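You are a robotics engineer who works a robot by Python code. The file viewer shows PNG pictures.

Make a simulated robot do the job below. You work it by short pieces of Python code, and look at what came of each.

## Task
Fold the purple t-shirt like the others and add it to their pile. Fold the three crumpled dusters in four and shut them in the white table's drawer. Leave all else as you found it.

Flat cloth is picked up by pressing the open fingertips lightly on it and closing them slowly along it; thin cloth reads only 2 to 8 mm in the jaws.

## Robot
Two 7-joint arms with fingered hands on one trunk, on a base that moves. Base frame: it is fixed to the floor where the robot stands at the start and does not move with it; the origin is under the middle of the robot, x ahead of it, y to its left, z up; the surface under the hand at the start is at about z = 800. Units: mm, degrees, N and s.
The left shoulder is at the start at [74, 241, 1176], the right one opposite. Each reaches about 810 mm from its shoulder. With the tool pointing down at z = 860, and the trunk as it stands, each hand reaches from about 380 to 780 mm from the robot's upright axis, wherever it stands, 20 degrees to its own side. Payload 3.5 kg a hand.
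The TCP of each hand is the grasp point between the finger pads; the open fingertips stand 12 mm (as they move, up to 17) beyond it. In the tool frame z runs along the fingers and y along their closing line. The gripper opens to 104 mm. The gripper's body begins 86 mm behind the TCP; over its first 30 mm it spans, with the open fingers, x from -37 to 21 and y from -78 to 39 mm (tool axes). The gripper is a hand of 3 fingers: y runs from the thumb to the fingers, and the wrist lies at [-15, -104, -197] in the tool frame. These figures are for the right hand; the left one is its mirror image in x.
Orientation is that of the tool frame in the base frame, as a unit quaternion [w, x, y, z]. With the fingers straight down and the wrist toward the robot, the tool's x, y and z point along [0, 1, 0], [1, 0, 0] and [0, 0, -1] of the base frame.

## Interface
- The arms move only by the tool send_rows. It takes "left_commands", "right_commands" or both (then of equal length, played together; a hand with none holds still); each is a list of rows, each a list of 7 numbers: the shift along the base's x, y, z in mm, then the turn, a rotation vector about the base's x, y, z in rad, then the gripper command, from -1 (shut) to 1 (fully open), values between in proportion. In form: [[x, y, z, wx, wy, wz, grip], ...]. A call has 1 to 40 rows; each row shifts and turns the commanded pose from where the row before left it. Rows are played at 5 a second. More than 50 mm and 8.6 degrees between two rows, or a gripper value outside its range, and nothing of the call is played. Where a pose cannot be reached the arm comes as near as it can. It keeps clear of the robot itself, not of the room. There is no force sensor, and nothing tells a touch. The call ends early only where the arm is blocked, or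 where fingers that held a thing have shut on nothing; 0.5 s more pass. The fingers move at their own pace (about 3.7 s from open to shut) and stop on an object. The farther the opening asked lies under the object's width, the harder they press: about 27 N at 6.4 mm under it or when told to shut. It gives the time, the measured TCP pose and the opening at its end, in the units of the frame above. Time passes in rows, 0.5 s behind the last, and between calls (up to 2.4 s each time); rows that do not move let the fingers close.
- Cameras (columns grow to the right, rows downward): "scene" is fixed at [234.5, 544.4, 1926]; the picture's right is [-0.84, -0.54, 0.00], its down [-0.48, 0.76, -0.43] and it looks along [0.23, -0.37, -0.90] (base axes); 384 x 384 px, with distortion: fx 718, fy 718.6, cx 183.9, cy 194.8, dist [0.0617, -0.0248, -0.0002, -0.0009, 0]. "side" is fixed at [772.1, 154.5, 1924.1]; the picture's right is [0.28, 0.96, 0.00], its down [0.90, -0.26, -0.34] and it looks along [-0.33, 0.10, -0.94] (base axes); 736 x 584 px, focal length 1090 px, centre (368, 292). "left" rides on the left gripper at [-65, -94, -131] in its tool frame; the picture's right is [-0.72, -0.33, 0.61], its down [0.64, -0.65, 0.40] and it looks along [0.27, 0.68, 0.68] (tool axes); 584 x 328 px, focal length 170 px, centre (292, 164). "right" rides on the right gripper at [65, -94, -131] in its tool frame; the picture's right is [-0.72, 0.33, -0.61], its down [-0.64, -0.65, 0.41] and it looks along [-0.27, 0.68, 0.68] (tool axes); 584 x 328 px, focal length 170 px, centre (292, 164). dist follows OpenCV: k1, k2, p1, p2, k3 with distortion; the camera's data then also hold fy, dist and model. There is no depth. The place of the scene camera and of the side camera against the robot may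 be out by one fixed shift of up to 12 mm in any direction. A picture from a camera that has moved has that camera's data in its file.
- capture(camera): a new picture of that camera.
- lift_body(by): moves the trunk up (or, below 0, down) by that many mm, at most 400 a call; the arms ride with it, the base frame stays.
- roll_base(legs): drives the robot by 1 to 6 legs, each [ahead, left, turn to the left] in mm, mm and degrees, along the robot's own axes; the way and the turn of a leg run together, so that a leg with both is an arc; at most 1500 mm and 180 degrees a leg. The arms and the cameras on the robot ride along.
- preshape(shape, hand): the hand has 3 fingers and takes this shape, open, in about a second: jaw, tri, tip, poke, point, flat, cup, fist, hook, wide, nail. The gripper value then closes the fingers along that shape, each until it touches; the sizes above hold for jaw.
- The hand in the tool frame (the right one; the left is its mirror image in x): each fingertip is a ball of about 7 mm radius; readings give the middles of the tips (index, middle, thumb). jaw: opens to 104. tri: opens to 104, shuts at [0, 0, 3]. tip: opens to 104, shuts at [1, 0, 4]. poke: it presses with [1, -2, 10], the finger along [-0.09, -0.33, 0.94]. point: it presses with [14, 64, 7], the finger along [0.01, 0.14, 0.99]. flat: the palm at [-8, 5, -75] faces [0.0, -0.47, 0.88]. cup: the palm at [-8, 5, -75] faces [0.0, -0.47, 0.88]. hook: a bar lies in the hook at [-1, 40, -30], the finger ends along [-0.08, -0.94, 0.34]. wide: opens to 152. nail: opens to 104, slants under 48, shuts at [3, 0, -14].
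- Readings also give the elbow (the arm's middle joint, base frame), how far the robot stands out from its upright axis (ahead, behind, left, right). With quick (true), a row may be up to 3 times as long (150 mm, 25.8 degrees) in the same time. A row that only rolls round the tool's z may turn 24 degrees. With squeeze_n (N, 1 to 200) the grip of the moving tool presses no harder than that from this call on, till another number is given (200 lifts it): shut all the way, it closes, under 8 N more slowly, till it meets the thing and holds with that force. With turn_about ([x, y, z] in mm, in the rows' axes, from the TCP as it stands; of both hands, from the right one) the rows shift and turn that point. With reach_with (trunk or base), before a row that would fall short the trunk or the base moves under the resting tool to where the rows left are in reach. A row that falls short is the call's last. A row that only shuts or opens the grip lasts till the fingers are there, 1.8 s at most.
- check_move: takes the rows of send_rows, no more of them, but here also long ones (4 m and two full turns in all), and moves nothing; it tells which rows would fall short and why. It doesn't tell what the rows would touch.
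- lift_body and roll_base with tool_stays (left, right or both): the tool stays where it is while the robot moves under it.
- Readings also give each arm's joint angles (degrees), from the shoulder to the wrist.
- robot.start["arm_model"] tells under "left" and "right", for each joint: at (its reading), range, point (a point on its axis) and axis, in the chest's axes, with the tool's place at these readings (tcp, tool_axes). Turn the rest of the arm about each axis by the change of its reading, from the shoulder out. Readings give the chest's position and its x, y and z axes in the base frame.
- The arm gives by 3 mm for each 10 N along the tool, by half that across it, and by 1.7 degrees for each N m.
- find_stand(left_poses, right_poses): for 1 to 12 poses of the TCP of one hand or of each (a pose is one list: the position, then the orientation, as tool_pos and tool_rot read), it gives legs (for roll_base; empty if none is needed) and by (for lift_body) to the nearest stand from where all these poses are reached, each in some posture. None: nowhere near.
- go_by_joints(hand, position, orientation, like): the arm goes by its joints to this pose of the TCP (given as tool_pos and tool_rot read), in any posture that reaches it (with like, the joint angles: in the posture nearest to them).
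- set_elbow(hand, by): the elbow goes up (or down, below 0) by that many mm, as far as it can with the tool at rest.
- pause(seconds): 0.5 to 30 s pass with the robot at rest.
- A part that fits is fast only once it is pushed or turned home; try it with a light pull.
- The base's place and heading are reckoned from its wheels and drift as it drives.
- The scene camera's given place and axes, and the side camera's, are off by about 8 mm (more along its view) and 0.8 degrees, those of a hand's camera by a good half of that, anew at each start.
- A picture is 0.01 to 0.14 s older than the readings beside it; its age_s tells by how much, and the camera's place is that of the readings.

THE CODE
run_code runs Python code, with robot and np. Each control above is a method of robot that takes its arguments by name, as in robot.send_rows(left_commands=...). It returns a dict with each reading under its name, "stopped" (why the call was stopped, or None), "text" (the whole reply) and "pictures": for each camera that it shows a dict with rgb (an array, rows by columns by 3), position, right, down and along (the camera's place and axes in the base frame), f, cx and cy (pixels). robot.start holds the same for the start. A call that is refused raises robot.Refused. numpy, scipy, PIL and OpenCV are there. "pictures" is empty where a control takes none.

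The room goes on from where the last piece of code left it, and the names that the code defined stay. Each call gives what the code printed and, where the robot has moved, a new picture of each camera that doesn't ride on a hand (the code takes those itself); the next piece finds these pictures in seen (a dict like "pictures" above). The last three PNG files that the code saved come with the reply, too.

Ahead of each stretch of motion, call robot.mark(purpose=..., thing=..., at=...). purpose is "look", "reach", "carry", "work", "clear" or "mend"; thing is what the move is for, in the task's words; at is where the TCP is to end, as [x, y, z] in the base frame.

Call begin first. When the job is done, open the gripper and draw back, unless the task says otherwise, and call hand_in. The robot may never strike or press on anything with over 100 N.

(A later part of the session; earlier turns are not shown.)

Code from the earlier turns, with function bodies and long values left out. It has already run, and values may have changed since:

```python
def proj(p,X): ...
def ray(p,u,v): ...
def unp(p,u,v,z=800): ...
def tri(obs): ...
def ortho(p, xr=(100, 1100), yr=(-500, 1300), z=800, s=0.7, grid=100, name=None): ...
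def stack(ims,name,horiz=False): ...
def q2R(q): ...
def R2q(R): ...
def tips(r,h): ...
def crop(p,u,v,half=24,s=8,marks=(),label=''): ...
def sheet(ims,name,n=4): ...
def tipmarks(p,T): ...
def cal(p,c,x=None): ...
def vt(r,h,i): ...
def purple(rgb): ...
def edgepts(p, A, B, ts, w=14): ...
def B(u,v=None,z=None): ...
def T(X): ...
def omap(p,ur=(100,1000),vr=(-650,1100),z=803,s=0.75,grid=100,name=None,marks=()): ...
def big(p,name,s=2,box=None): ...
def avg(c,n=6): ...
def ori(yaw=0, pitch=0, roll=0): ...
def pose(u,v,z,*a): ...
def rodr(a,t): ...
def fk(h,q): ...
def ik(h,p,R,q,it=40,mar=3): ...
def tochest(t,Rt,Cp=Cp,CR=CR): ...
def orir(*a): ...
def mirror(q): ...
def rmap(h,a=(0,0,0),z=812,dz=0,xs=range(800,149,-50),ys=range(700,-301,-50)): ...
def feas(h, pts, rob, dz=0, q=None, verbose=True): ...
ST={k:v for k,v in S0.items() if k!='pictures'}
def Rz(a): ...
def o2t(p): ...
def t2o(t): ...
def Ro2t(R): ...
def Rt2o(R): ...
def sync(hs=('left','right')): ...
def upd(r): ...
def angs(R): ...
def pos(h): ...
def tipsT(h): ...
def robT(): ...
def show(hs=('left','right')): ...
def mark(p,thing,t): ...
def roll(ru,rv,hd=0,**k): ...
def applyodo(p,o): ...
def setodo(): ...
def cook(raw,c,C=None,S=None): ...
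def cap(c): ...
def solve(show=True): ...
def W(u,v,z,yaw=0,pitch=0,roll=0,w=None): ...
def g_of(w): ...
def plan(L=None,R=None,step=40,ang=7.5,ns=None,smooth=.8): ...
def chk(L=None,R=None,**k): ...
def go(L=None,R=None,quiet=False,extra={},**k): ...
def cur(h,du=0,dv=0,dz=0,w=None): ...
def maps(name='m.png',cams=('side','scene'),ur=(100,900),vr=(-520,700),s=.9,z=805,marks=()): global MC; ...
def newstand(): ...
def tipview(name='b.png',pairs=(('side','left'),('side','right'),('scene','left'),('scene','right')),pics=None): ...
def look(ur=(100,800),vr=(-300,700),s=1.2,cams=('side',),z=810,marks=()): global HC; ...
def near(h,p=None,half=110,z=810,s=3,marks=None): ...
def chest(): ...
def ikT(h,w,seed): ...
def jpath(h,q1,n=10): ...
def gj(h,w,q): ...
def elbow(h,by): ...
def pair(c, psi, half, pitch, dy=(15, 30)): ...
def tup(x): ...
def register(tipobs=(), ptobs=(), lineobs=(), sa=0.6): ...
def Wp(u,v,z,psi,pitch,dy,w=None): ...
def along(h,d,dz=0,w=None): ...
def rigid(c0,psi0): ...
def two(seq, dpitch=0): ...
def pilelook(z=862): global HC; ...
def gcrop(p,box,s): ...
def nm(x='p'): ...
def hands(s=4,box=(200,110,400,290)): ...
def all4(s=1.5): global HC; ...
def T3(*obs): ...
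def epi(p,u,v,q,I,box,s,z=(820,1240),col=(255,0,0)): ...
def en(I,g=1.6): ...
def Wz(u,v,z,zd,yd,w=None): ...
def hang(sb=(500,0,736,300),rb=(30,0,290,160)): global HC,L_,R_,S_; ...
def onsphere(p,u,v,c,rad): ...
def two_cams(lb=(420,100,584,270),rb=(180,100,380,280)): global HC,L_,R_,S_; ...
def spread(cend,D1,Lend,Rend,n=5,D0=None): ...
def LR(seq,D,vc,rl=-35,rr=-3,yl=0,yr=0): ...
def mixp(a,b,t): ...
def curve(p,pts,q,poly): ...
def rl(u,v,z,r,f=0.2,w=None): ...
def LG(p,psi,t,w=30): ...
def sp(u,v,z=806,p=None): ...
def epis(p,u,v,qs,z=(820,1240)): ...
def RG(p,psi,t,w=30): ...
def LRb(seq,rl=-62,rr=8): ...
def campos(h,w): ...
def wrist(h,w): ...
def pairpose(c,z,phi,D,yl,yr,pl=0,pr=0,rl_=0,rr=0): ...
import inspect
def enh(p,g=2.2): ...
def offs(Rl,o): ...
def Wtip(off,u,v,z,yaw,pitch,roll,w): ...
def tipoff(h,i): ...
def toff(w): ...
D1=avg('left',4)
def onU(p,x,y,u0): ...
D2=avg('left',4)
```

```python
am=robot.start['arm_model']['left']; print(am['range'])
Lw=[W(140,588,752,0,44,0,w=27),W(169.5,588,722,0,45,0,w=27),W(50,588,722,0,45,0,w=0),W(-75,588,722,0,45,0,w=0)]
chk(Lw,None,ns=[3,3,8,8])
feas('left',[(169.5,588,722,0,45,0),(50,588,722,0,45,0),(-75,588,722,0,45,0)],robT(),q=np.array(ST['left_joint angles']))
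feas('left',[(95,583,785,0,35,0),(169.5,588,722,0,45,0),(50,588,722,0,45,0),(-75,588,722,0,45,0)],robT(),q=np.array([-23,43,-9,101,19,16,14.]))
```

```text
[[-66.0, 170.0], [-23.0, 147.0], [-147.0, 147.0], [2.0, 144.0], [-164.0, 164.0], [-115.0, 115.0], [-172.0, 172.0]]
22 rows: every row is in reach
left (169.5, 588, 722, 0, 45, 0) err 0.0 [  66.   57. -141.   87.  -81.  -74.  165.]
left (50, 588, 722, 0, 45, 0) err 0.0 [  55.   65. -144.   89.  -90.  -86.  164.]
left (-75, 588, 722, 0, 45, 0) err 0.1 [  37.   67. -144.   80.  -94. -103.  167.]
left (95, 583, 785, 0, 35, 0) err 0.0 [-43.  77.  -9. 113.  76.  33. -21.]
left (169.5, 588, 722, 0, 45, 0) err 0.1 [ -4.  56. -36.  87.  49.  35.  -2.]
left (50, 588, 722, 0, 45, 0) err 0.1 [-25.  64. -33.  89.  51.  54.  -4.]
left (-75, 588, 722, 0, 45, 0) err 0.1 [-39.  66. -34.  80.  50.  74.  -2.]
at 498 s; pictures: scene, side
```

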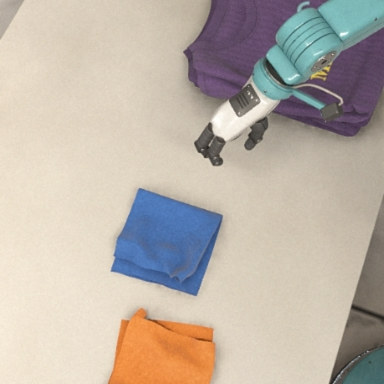

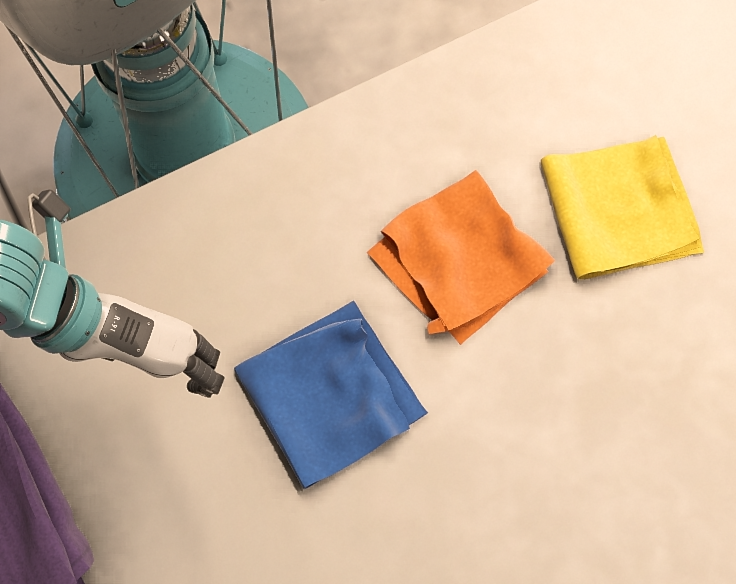

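```python
mark('reach','drawer handle',(169,588,722))
Lw=[W(146,588,752,0,38,0,w=27),W(169,588,722,0,38,0,w=27)]
go(Lw,None,ns=[4,4])
print(tipsT('left'))
D3=avg('left',3)
gcrop(enh(D3,1.4),(220,120,380,280),6).save('a.png')
```

```text
t 500.5 stopped None rob [-113.1  118.5   20.9] chest z 1178.3
  left [168.7 588.2 722.8] [ 0.  38.1  0.1] w 27.8 err [-0.3  0.2  0.8] tipz [731.9 732.9 707.2] q [  56   67 -119   93  -87  -54  160]
[[188.03193843 582.08258009 731.85453586]
 [186.30033937 599.68047084 732.93888175]
 [154.63723419 588.0973869  707.19067915]]
at 500 s; pictures: scene, side, a.png
```

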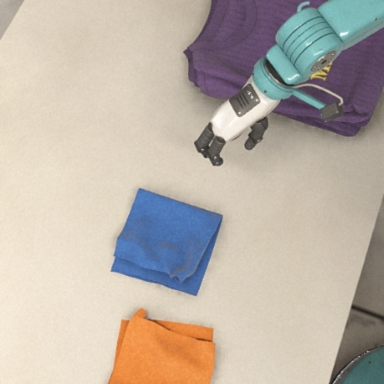

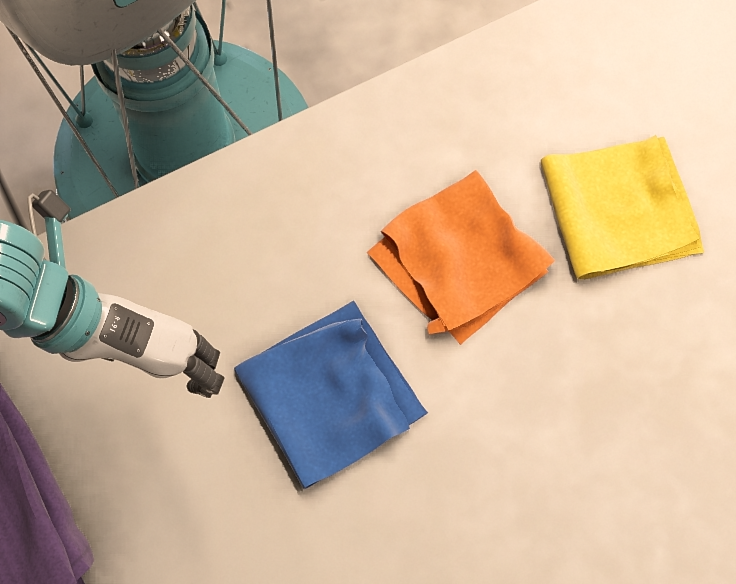

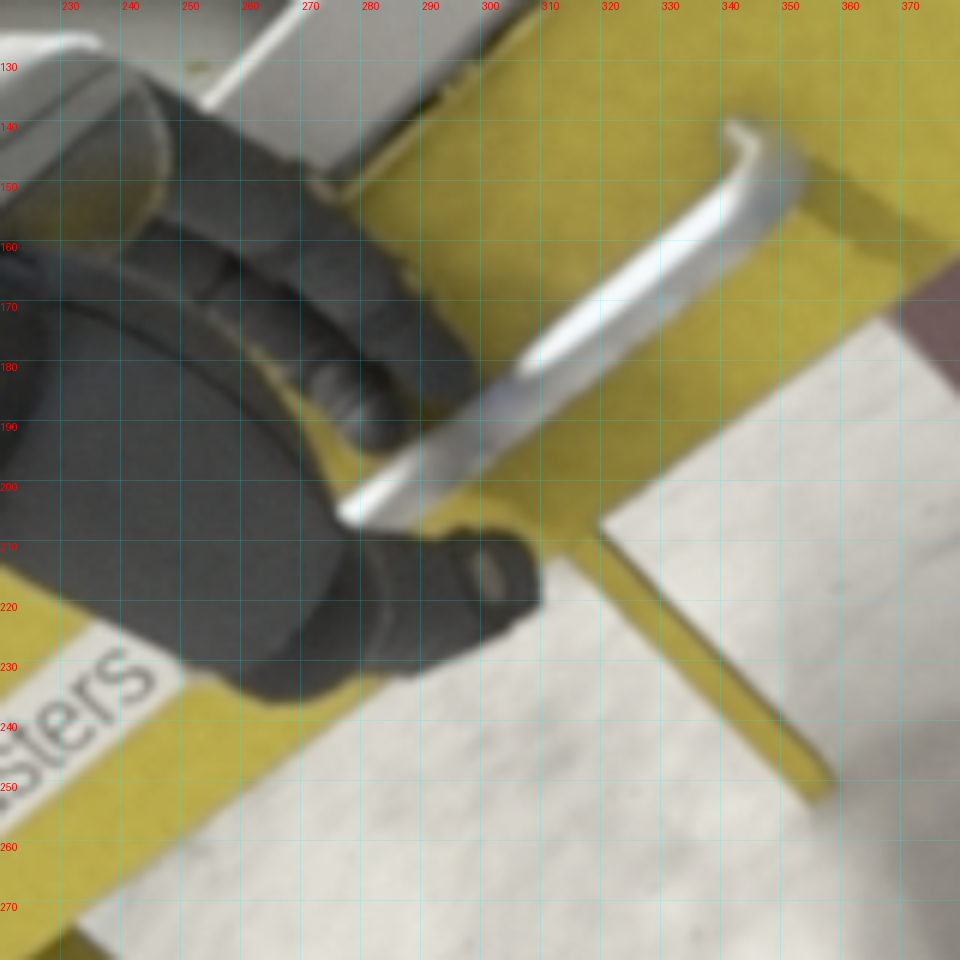

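```python
curve(D3,[(340,159),(320,175),(300,190.5),(285,202)],D1,[(365,212),(361,214.5),(340,226.5),(320,238),(306,246.5)])
print(proj(D3,B(pos('left'))))
```

```text
(340, 159) [165.7 526.4 725.4] 0.0 361.3 214.3
(320, 175) [165.4 551.  725.7] 0.0 348.7 221.5
(300, 190.5) [164.7 577.2 726.6] 0.1 335.9 228.9
(285, 202) [164.  597.9 727.4] 0.1 326.2 234.4
[295.0759794  197.68881736]
at 500 s; pictures: none, as the robot has not moved
```

```python
go([W(168.5,588,722.5,0,38,0,w=0)],None,ns=[1])
go([W(168.5,588,722.5,0,38,0,w=0)],None,ns=[1])
mark('work','drawer: pull it open',(-70,588,722))
go([W(150,588,722.5,0,38,0,w=0),W(50,588,722.5,0,38,0,w=0)],None,ns=[3,7])
D4=avg('left',3)
gcrop(enh(D4,1.3),(0,0,584,328),3).save('a.png')
```

```text
t 502.6 stopped None rob [-113.1  118.5   20.9] chest z 1178.2
  left [169.4 588.2 719.2] [ 0.1 37.8 -0.1] w 0.3 err [ 0.9  0.2 -3.3] tipz [718.8 719.4 714.3] q [  56   66 -119   92  -87  -54  160]
t 502.9 stopped None rob [-113.1  118.5   20.9] chest z 1178.2
  left [169.5 587.9 719.3] [-0.1 37.9 -0. ] w 0.0 err [ 1.  -0.1 -3.2] tipz [719.8 719.5 714.4] q [  56   66 -119   92  -87  -54  160]
t 505.4 stopped None rob [-113.1  118.5   20.9] chest z 1177.9
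  left [ 53.2 587.8 719.5] [-0.2 38.1 -0. ] w 0.0 err [ 3.2 -0.2 -3. ] tipz [720.  719.7 713.3] q [  45   75 -123   95  -96  -67  163]
at 505 s; pictures: scene, side, a.png
```

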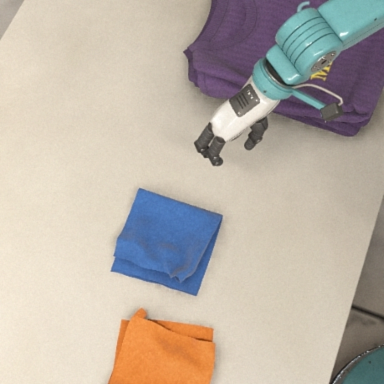

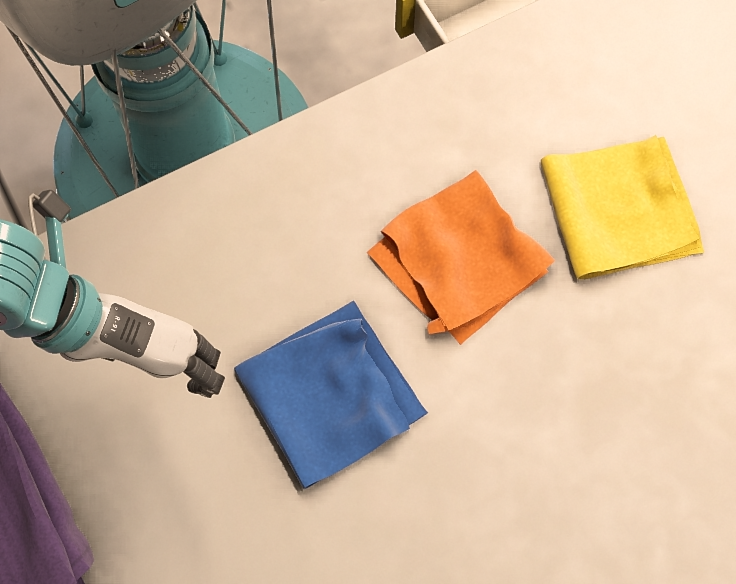

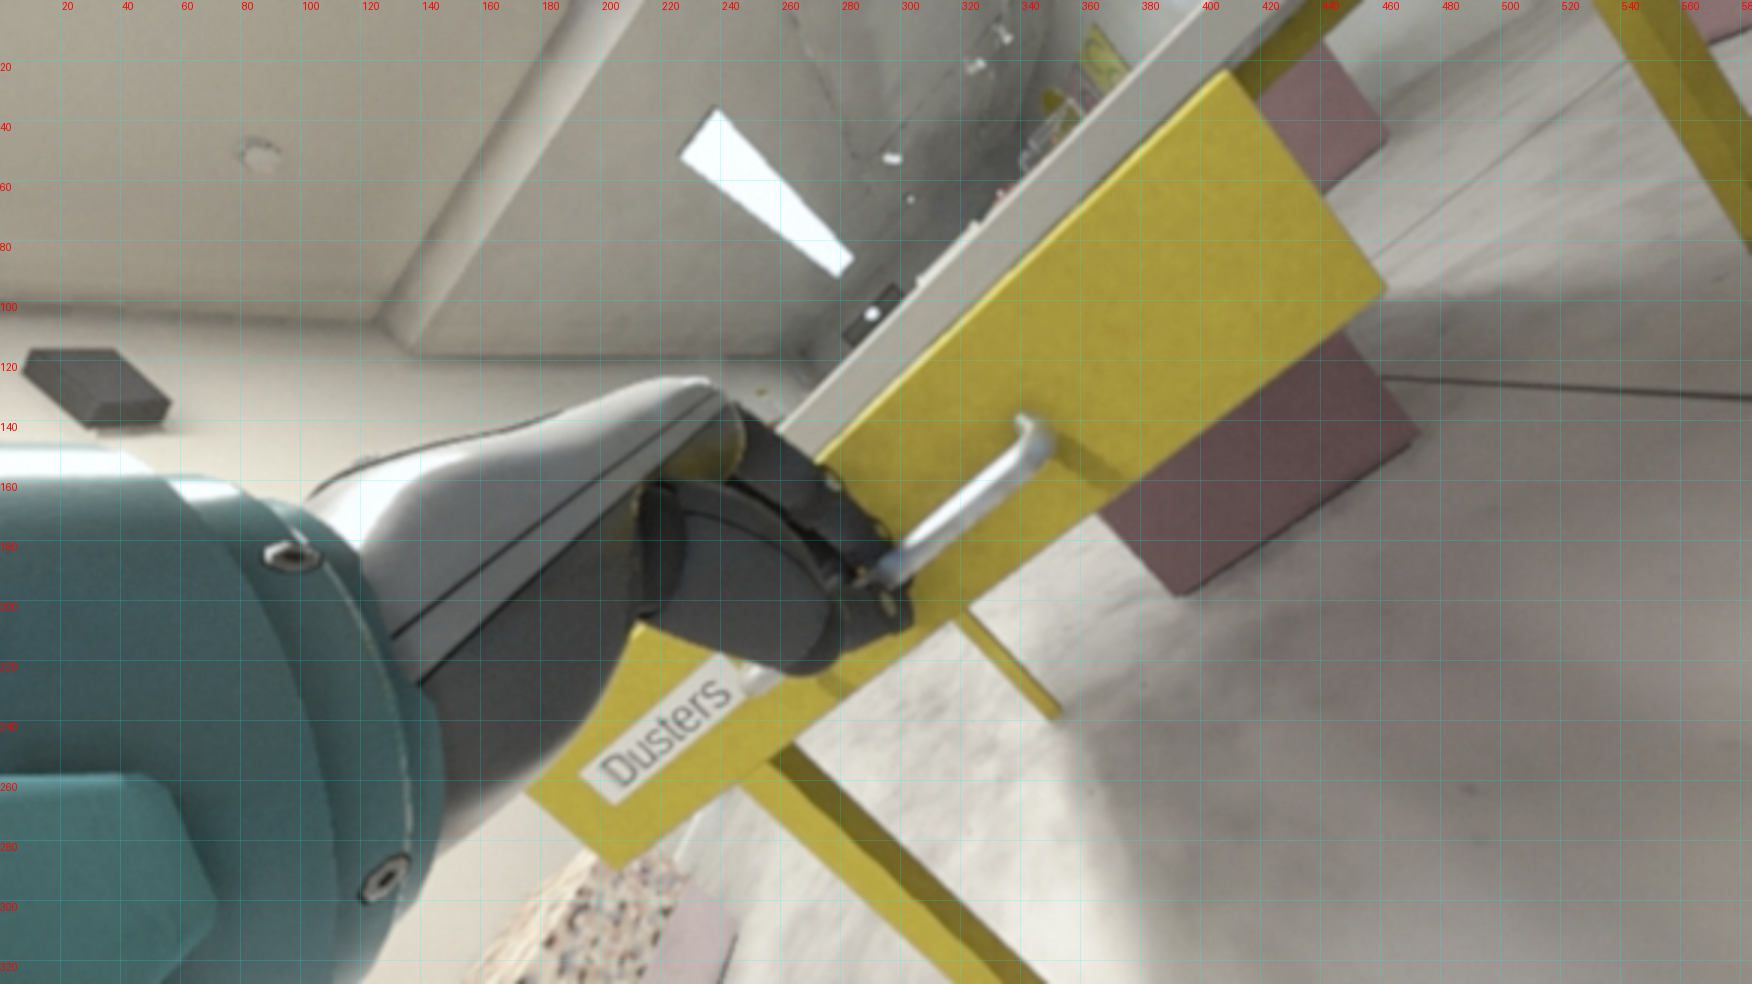

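```python
go([W(-20,588,721,0,38,0,w=0)],None,ns=[5])
e=pos('left')[0]-(-20)
if e<6:
    go([W(-50,588,721,0,38,0,w=0)],None,ns=[3])
    e=pos('left')[0]-(-50)
    if e<6: go([W(-76,588,721,0,38,0,w=0)],None,ns=[3])
D5=avg('left',3)
gcrop(enh(D5,1.3),(0,0,584,328),2).save('a.png')
```

```text
t 506.7 stopped None rob [-113.1  118.5   20.9] chest z 1177.9
  left [-16.6 587.7 718.9] [-0.1 38.2 -0.1] w 0.0 err [ 3.4 -0.2 -2.1] tipz [719.4 719.1 714.1] q [  38   76 -125   92 -100  -78  164]
t 507.7 stopped None rob [-113.1  118.5   20.9] chest z 1177.9
  left [-46.8 587.6 719. ] [-0.1 38.2 -0.1] w 0.0 err [ 3.2 -0.3 -2. ] tipz [719.5 719.2 714.2] q [  34   76 -126   90 -101  -83  165]
t 508.8 stopped None rob [-113.1  118.5   20.9] chest z 1178.5
  left [-73.2 587.3 718.7] [-0.  38.2 -0. ] w 0.6 err [ 2.8 -0.7 -2.3] tipz [718.5 719.6 713.9] q [  28   76 -125   88 -102  -87  166]
at 509 s; pictures: scene, side, a.png
```

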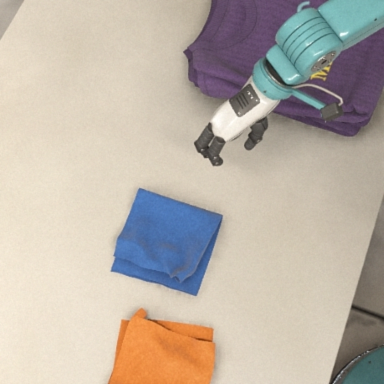

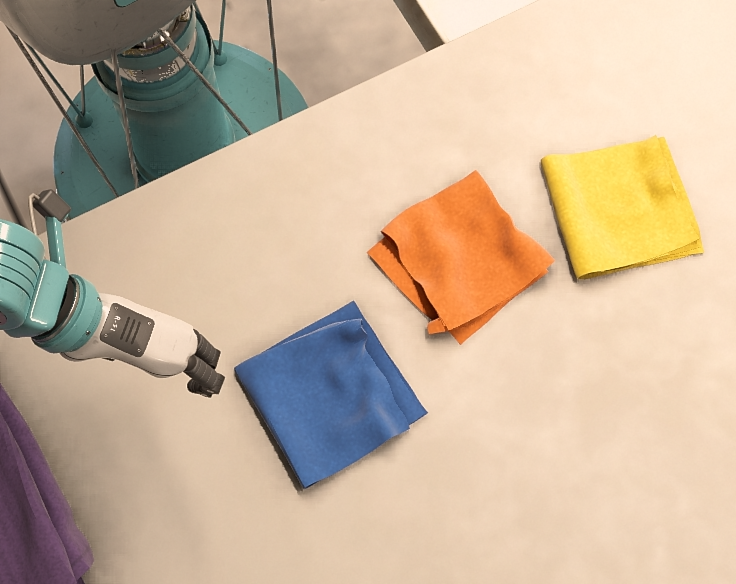

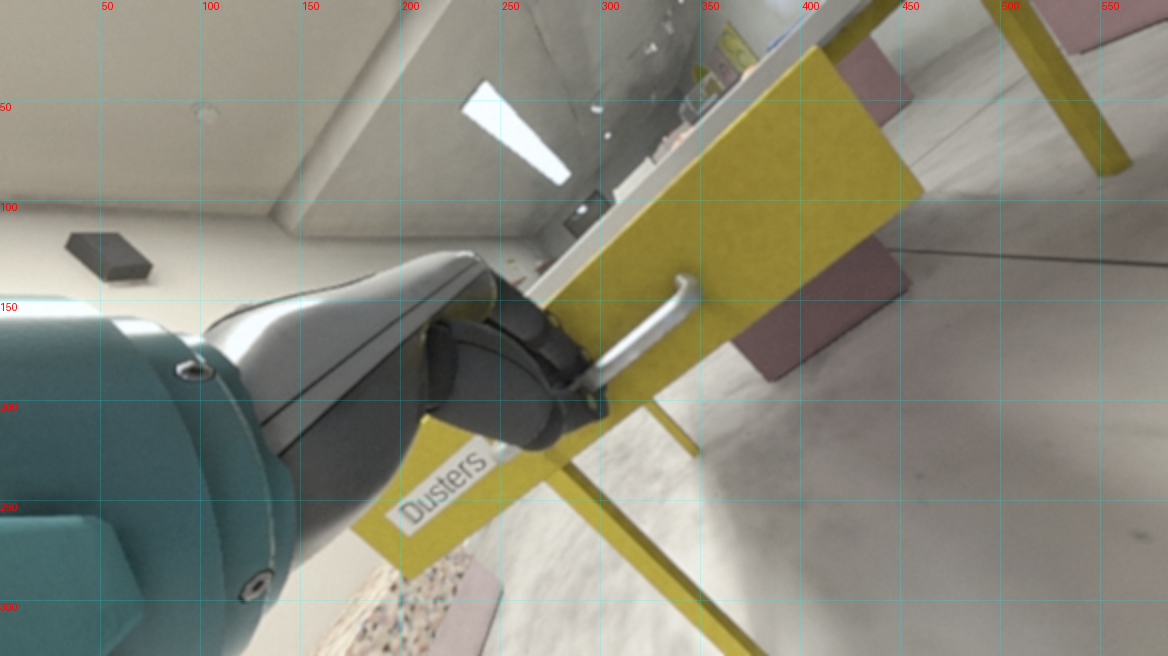

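```python
Lw=[W(-112,588,721,0,36,0,w=0)]
chk(Lw,None,ns=[4])
Lw2=Lw+[W(-112,588,721,0,36,0,w=27),W(-130,588,750,0,32,0,w=27),W(-110,588,815,0,20,0,w=40),W(20,580,850,0,5,0,w=55),W(250,530,860,-10,0,0,w=60),W(450,478,835,-15,0,0,w=60)]
chk(Lw2,None)
```

```text
4 rows: every row is in reach
21 rows: left hand would fall short: row 19, 20, 21 (row 19: joint 1, 2 at its end (1 is at the shoulder); short by 20.0 mm and 0.0 degrees; another posture of the arm reaches the last pose; with reach_with the robot looks for a place from which the rows are in reach)
at 509 s; pictures: scene, side
```

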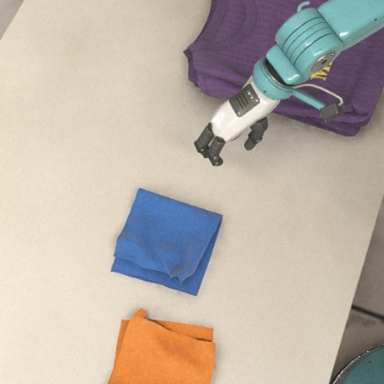

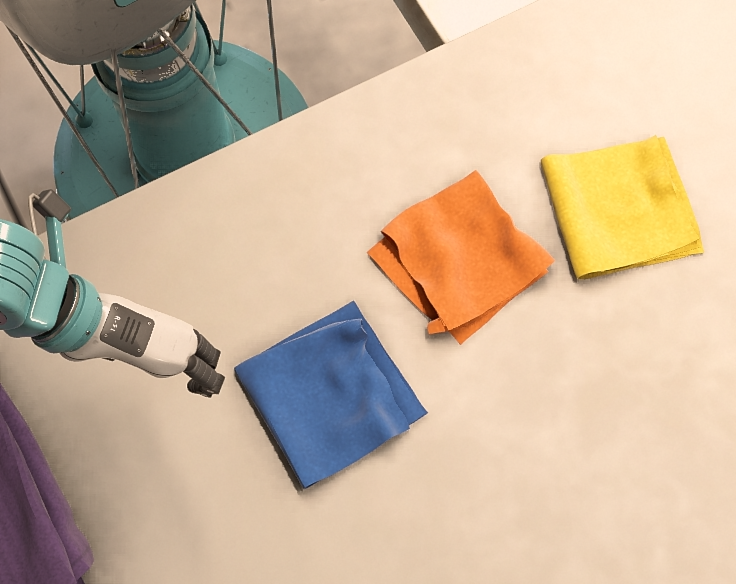

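```python
go([W(-95,588,721,0,37,0,w=0)],None,ns=[2])
e=pos('left')[0]+95
if e<6: go([W(-112,588,721,0,37,0,w=0)],None,ns=[2])
pu=pos('left')
mark('clear','drawer handle: let go',(-110,588,815))
go([W(pu[0]-1,588,720,0,37,0,w=27)],None,ns=[1])
go([W(pu[0]-1,588,720,0,37,0,w=27),W(pu[0]-20,588,748,0,35,0,w=27),W(pu[0]-12,588,815,0,25,0,w=36)],None,ns=[1,3,3])
D6=avg('left',4)
gcrop(enh(D6,1.3),(0,0,584,328),3).save('a.png')
```

```text
t 509.5 stopped None rob [-113.1  118.5   20.9] chest z 1178.5
  left [-91.6 587.5 718.6] [-0.1 37.2 -0.1] w 1.0 err [ 3.4 -0.5 -2.4] tipz [718.4 719.4 713.9] q [  26   76 -126   87 -102  -89  166]
t 510.3 stopped None rob [-113.1  118.5   20.9] chest z 1178.5
  left [-108.2  587.5  718.6] [-0.1 37.4 -0.2] w 1.0 err [ 3.8 -0.5 -2.4] tipz [718.4 719.4 713.9] q [  24   75 -126   84 -102  -92  167]
t 510.9 stopped None rob [-113.1  118.5   20.9] chest z 1178.6
  left [-108.3  588.   720. ] [-0.  37.2  0. ] w 2.9 err [0.9 0.  0. ] tipz [721.7 720.5 712.3] q [  24   76 -126   85 -102  -92  167]
t 512.9 stopped None rob [-113.1  118.5   20.9] chest z 1178.5
  left [-120.3  587.8  815.5] [-0.2 24.9  0. ] w 33.9 err [-0.1 -0.2  0.5] tipz [822.6 821.7 801.9] q [  28  106 -119  114 -114  -66  167]
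at 513 s; pictures: scene, side, a.png
```

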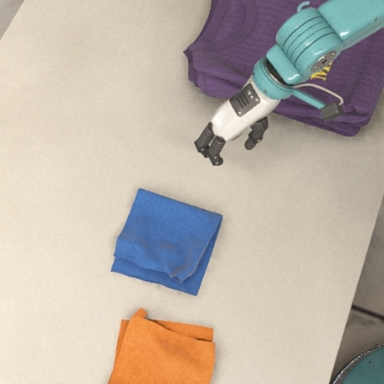

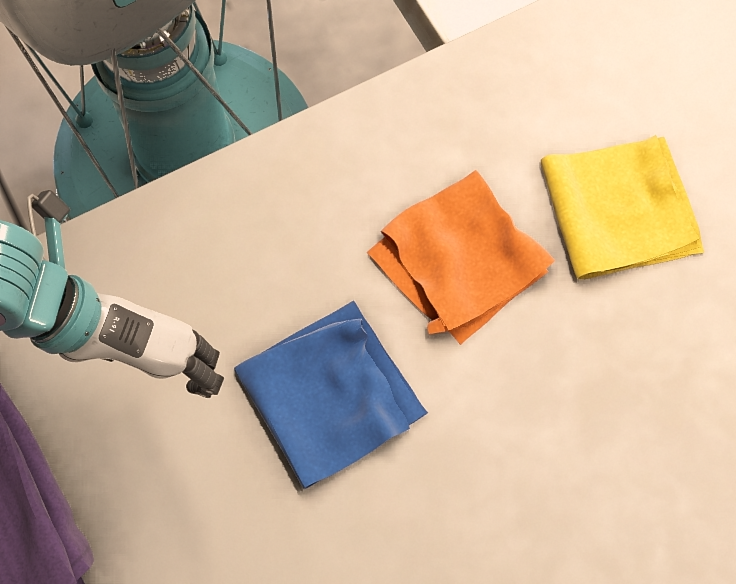

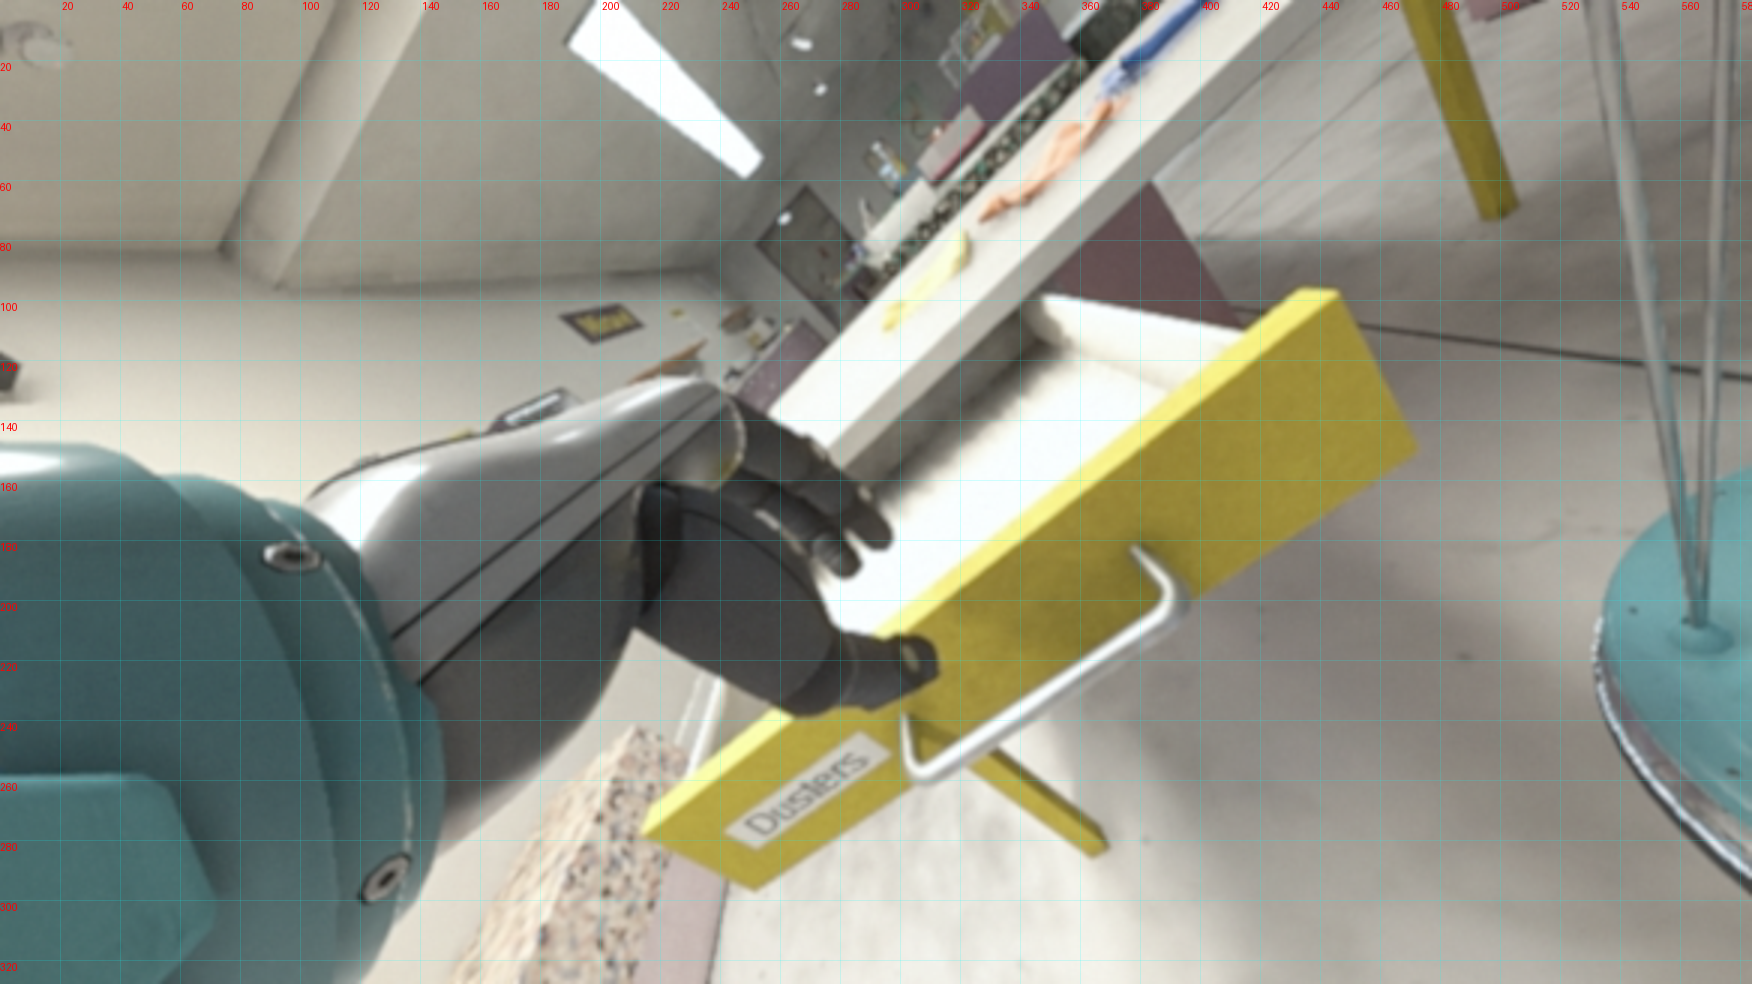

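```python
for name,Lw in dict(
 a=[W(20,585,815,0,30,0,w=45),W(130,560,850,0,22,0,w=55),W(300,520,870,0,5,0,w=60),W(450,478,835,-15,0,0,w=60)],
 b=[W(20,600,815,10,25,0,w=45),W(130,570,845,10,15,0,w=55),W(300,520,860,0,5,0,w=60),W(450,478,835,-15,0,0,w=60)],
 c=[W(20,570,820,0,22,0,w=45),W(130,545,860,5,15,0,w=55),W(300,520,870,10,0,0,w=60),W(450,478,835,-15,0,0,w=60)]).items():
    print(name); chk(Lw,None)
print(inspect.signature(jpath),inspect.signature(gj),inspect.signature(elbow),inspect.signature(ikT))
print(o2t(np.array(ST['left_elbow'])))
```

```text
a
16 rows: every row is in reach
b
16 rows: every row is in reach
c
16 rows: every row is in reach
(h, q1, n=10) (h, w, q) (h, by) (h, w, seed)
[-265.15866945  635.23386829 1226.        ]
at 513 s; pictures: scene, side
```

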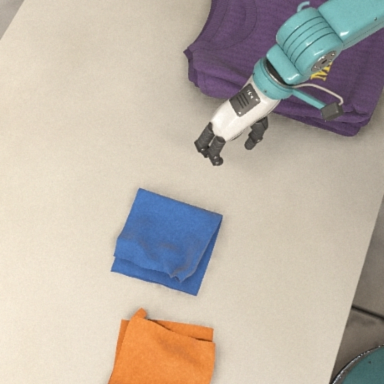

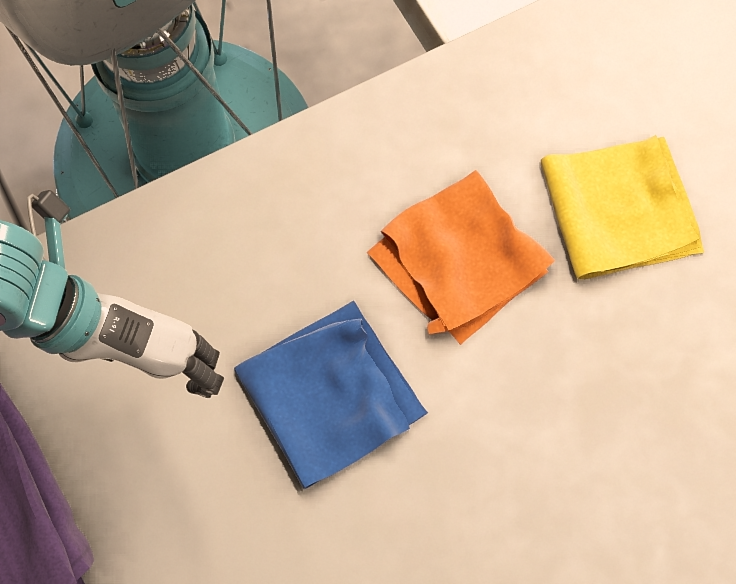

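```python
mark('reach','yellow duster',(450,478,816))
go([W(20,585,820,0,27,0,w=45),W(110,563,850,0,20,0,w=55)],None,ns=[4,3])
D7=avg('left',4)
gcrop(D7,(150,0,584,328),4).save('a.png')
gcrop(D6,(190,60,490,310),5).save('b.png')
```

```text
t 514.7 stopped None rob [-113.1  118.5   20.9] chest z 1178.5
  left [109.7 562.2 850.4] [-0.3 19.7  0. ] w 53.8 err [-0.3 -0.8  0.4] tipz [858.5 857.8 836.2] q [ 39  99 -82 134 -45 -23 117]
at 515 s; pictures: scene, side, a.png, b.png
```

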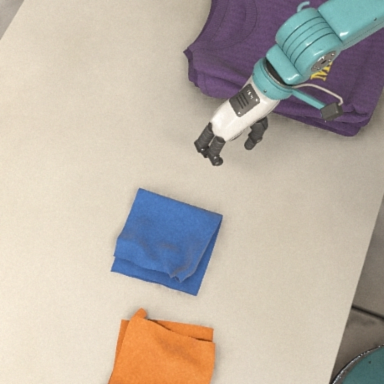

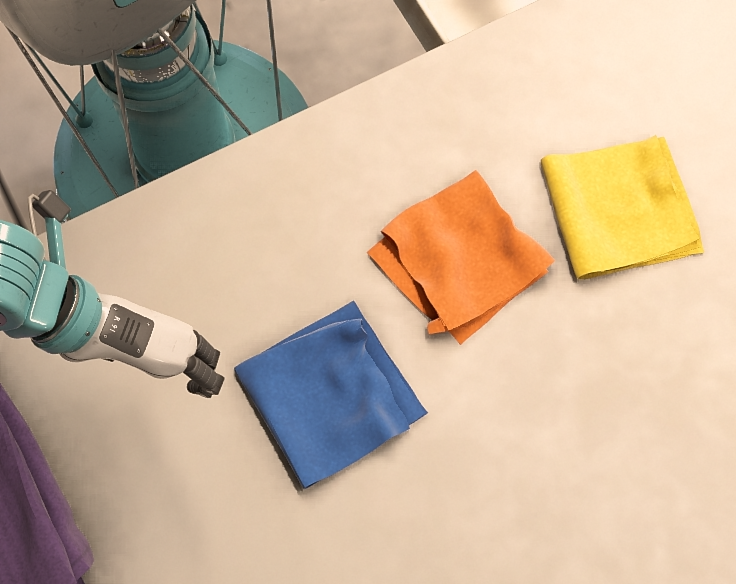

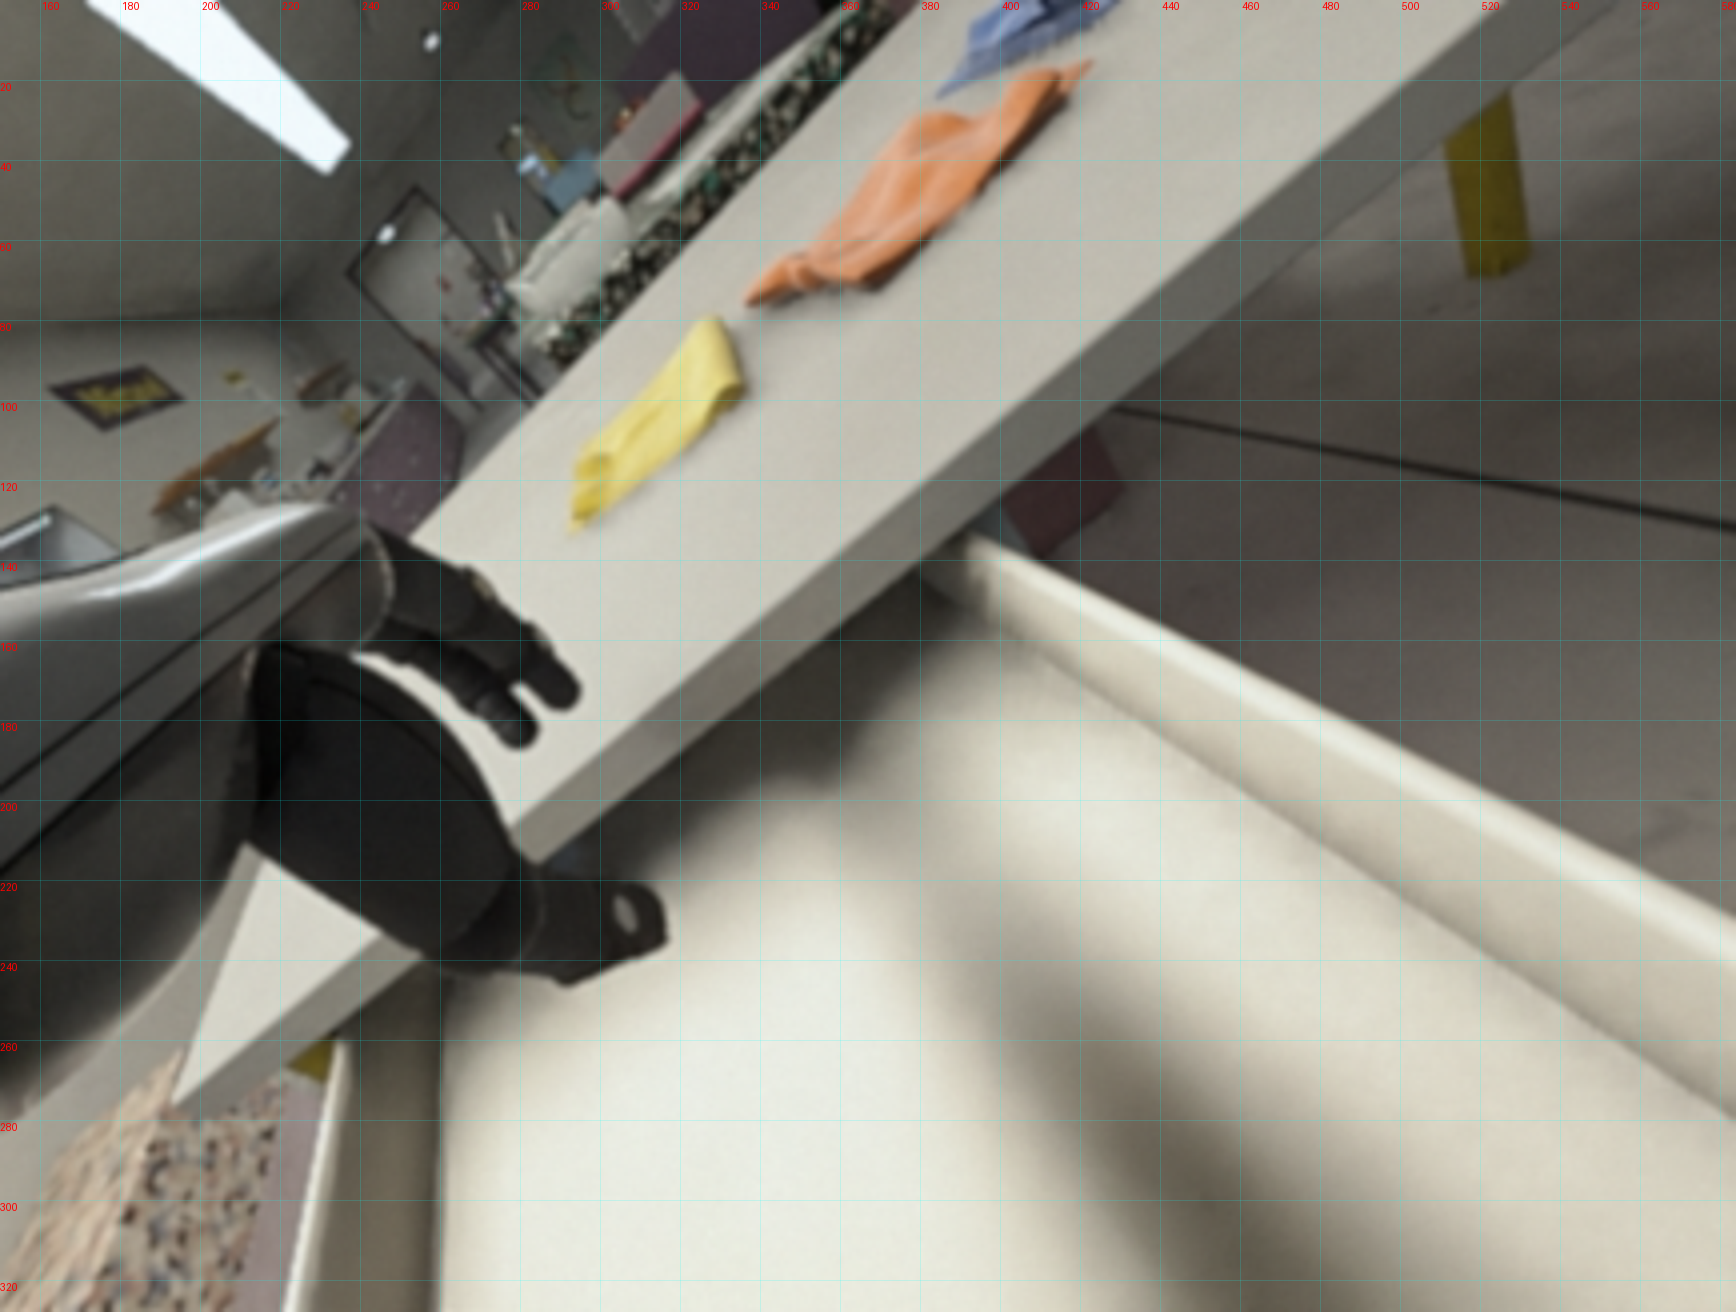

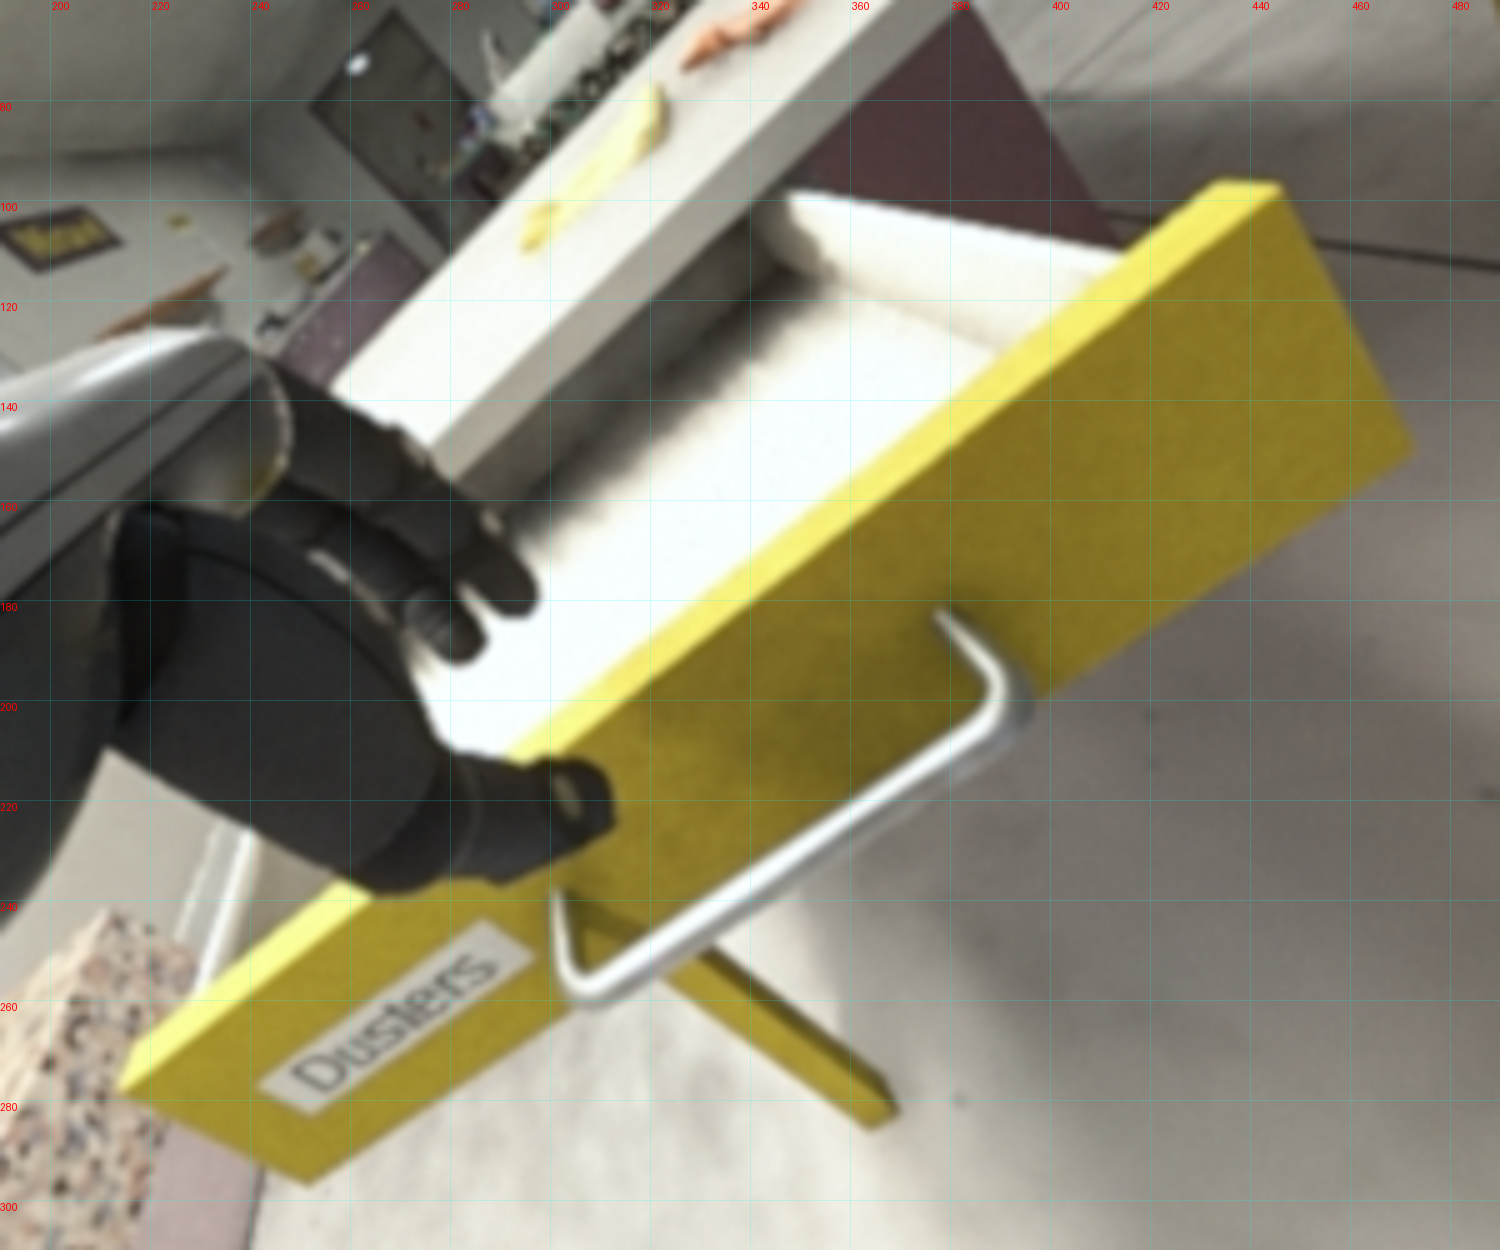

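```python
S_=avg('side',3)
gcrop(enh(S_,1.0),(380,0,560,70),8).save('a.png')
for n,p,pts in [('R floor',D7,[(440,184),(520,238),(584,280)]),('R top in',D7,[(440,165),(520,205),(584,241)]),('R top out',D7,[(440,158),(520,197),(584,229)]),('L floor',D7,[(260,265),(258.5,320)]),('L top in',D7,[(235.5,265),(223.5,325)]),('L top out',D7,[(232,265),(220,325)]),('R floor6',D6,[(360,119),(388,131)]),('R top6',D6,[(350,98),(410,109.5)])]:
    for z in ((690,696,702) if 'floor' in n else (745,755,765)):
        print(n,z,[np.round(T(unp(p,*q,z))[:2]) for q in pts])
print('front',[np.round(T(unp(D6,*q,771))) for q in [(446,96.5),(434,96),(213.5,278),(217,269)]], np.round(T(unp(D6,472.5,149.5,682))),np.round(T(unp(D6,251,297,682))))
print('back corner',[np.round(T(unp(D6,346,113,z))) for z in (690,696,702)])
print(T(D7['position']),T(D6['position']))
```

```text
R floor 690 [array([144., 425.]), array([ 55., 425.]), array([ 17., 424.])]
R floor 696 [array([140., 426.]), array([ 53., 427.]), array([ 16., 426.])]
R floor 702 [array([136., 428.]), array([ 51., 428.]), array([ 15., 428.])]
R top in 745 [array([126., 421.]), array([ 55., 418.]), array([ 22., 419.])]
R top in 755 [array([119., 425.]), array([ 50., 422.]), array([ 19., 423.])]
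R top in 765 [array([111., 428.]), array([ 46., 426.]), array([ 16., 426.])]
R top out 745 [array([134., 414.]), array([ 59., 412.]), array([ 27., 412.])]
R top out 755 [array([126., 418.]), array([ 55., 416.]), array([ 24., 416.])]
R top out 765 [array([118., 422.]), array([ 51., 420.]), array([ 21., 420.])]
L floor 690 [array([217., 810.]), array([112., 805.])]
L floor 696 [array([211., 803.]), array([109., 798.])]
L floor 702 [array([205., 796.]), array([106., 790.])]
L top in 745 [array([205., 828.]), array([104., 830.])]
L top in 755 [array([194., 811.]), array([ 97., 814.])]
L top in 765 [array([182., 795.]), array([ 90., 797.])]
L top out 745 [array([213., 843.]), array([107., 841.])]
L top out 755 [array([201., 825.]), array([100., 824.])]
L top out 765 [array([189., 808.]), array([ 94., 807.])]
R floor6 690 [array([216., 426.]), array([ 73., 425.])]
R floor6 696 [array([202., 429.]), array([ 63., 428.])]
R floor6 702 [array([188., 432.]), array([ 53., 431.])]
R top6 745 [array([252., 406.]), array([ -8., 406.])]
R top6 755 [array([219., 414.]), array([-25., 413.])]
R top6 765 [array([185., 421.]), array([-41., 420.])]
front [array([-78., 401., 771.]), array([-62., 401., 771.]), array([-80., 822., 771.]), array([-64., 821., 771.])] [-74. 399. 682.] [-76. 829. 682.]
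back corner [array([335., 427., 690.]), array([318., 430., 696.]), array([301., 433., 702.])]
[-31.10583889 493.76371616 948.42884858] [-269.35868834  519.09330121  900.32304417]
at 515 s; pictures: a.png
```

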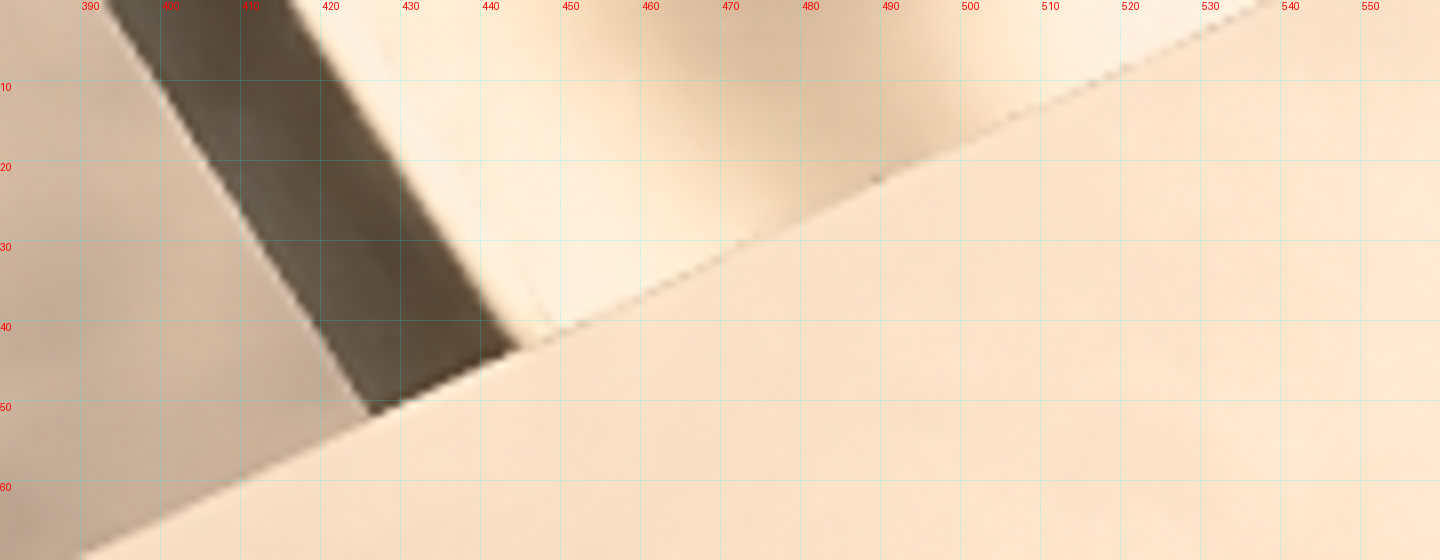

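```python
print([np.round(T(unp(S_,*p,807))) for p in [(541,159),(664,137),(704,253),(578,279)]])
Lw=[W(300,520,868,-5,5,0,w=60),W(467,474.5,835,-14.5,0.3,0,w=60),W(467,474.5,814.5,-14.5,0.3,0,w=60)]
rest=[W(400,492,814.5,-10,0.3,0,w=60),W(300,518,814.5,-2,0.3,0,w=60),W(216,520,814.5,0,0.3,0,w=60)]
chk(Lw+rest,None)
go(Lw,None,ns=[5,5,3])
print(tipsT('left'))
L_=avg('left',2); big(L_,'a.png',3,(150,100,450,328))
```

```text
[array([383., 425., 807.]), array([426., 563., 807.]), array([566., 523., 807.]), array([527., 385., 807.])]
19 rows: every row is in reach
t 517.9 stopped None rob [-113.1  118.5   20.9] chest z 1178.6
  left [467.6 474.1 814.8] [-14.4   0.5  -0.2] w 60.8 err [ 0.6 -0.3  0.3] tipz [810.9 811.5 811.3] q [ 70  18 -63  52  64 -49  -9]
[[502.49932002 457.75797984 810.94200035]
 [506.19264508 474.98210239 811.48876587]
 [431.18755681 484.83958331 811.27242477]]
at 518 s; pictures: scene, side, a.png
```

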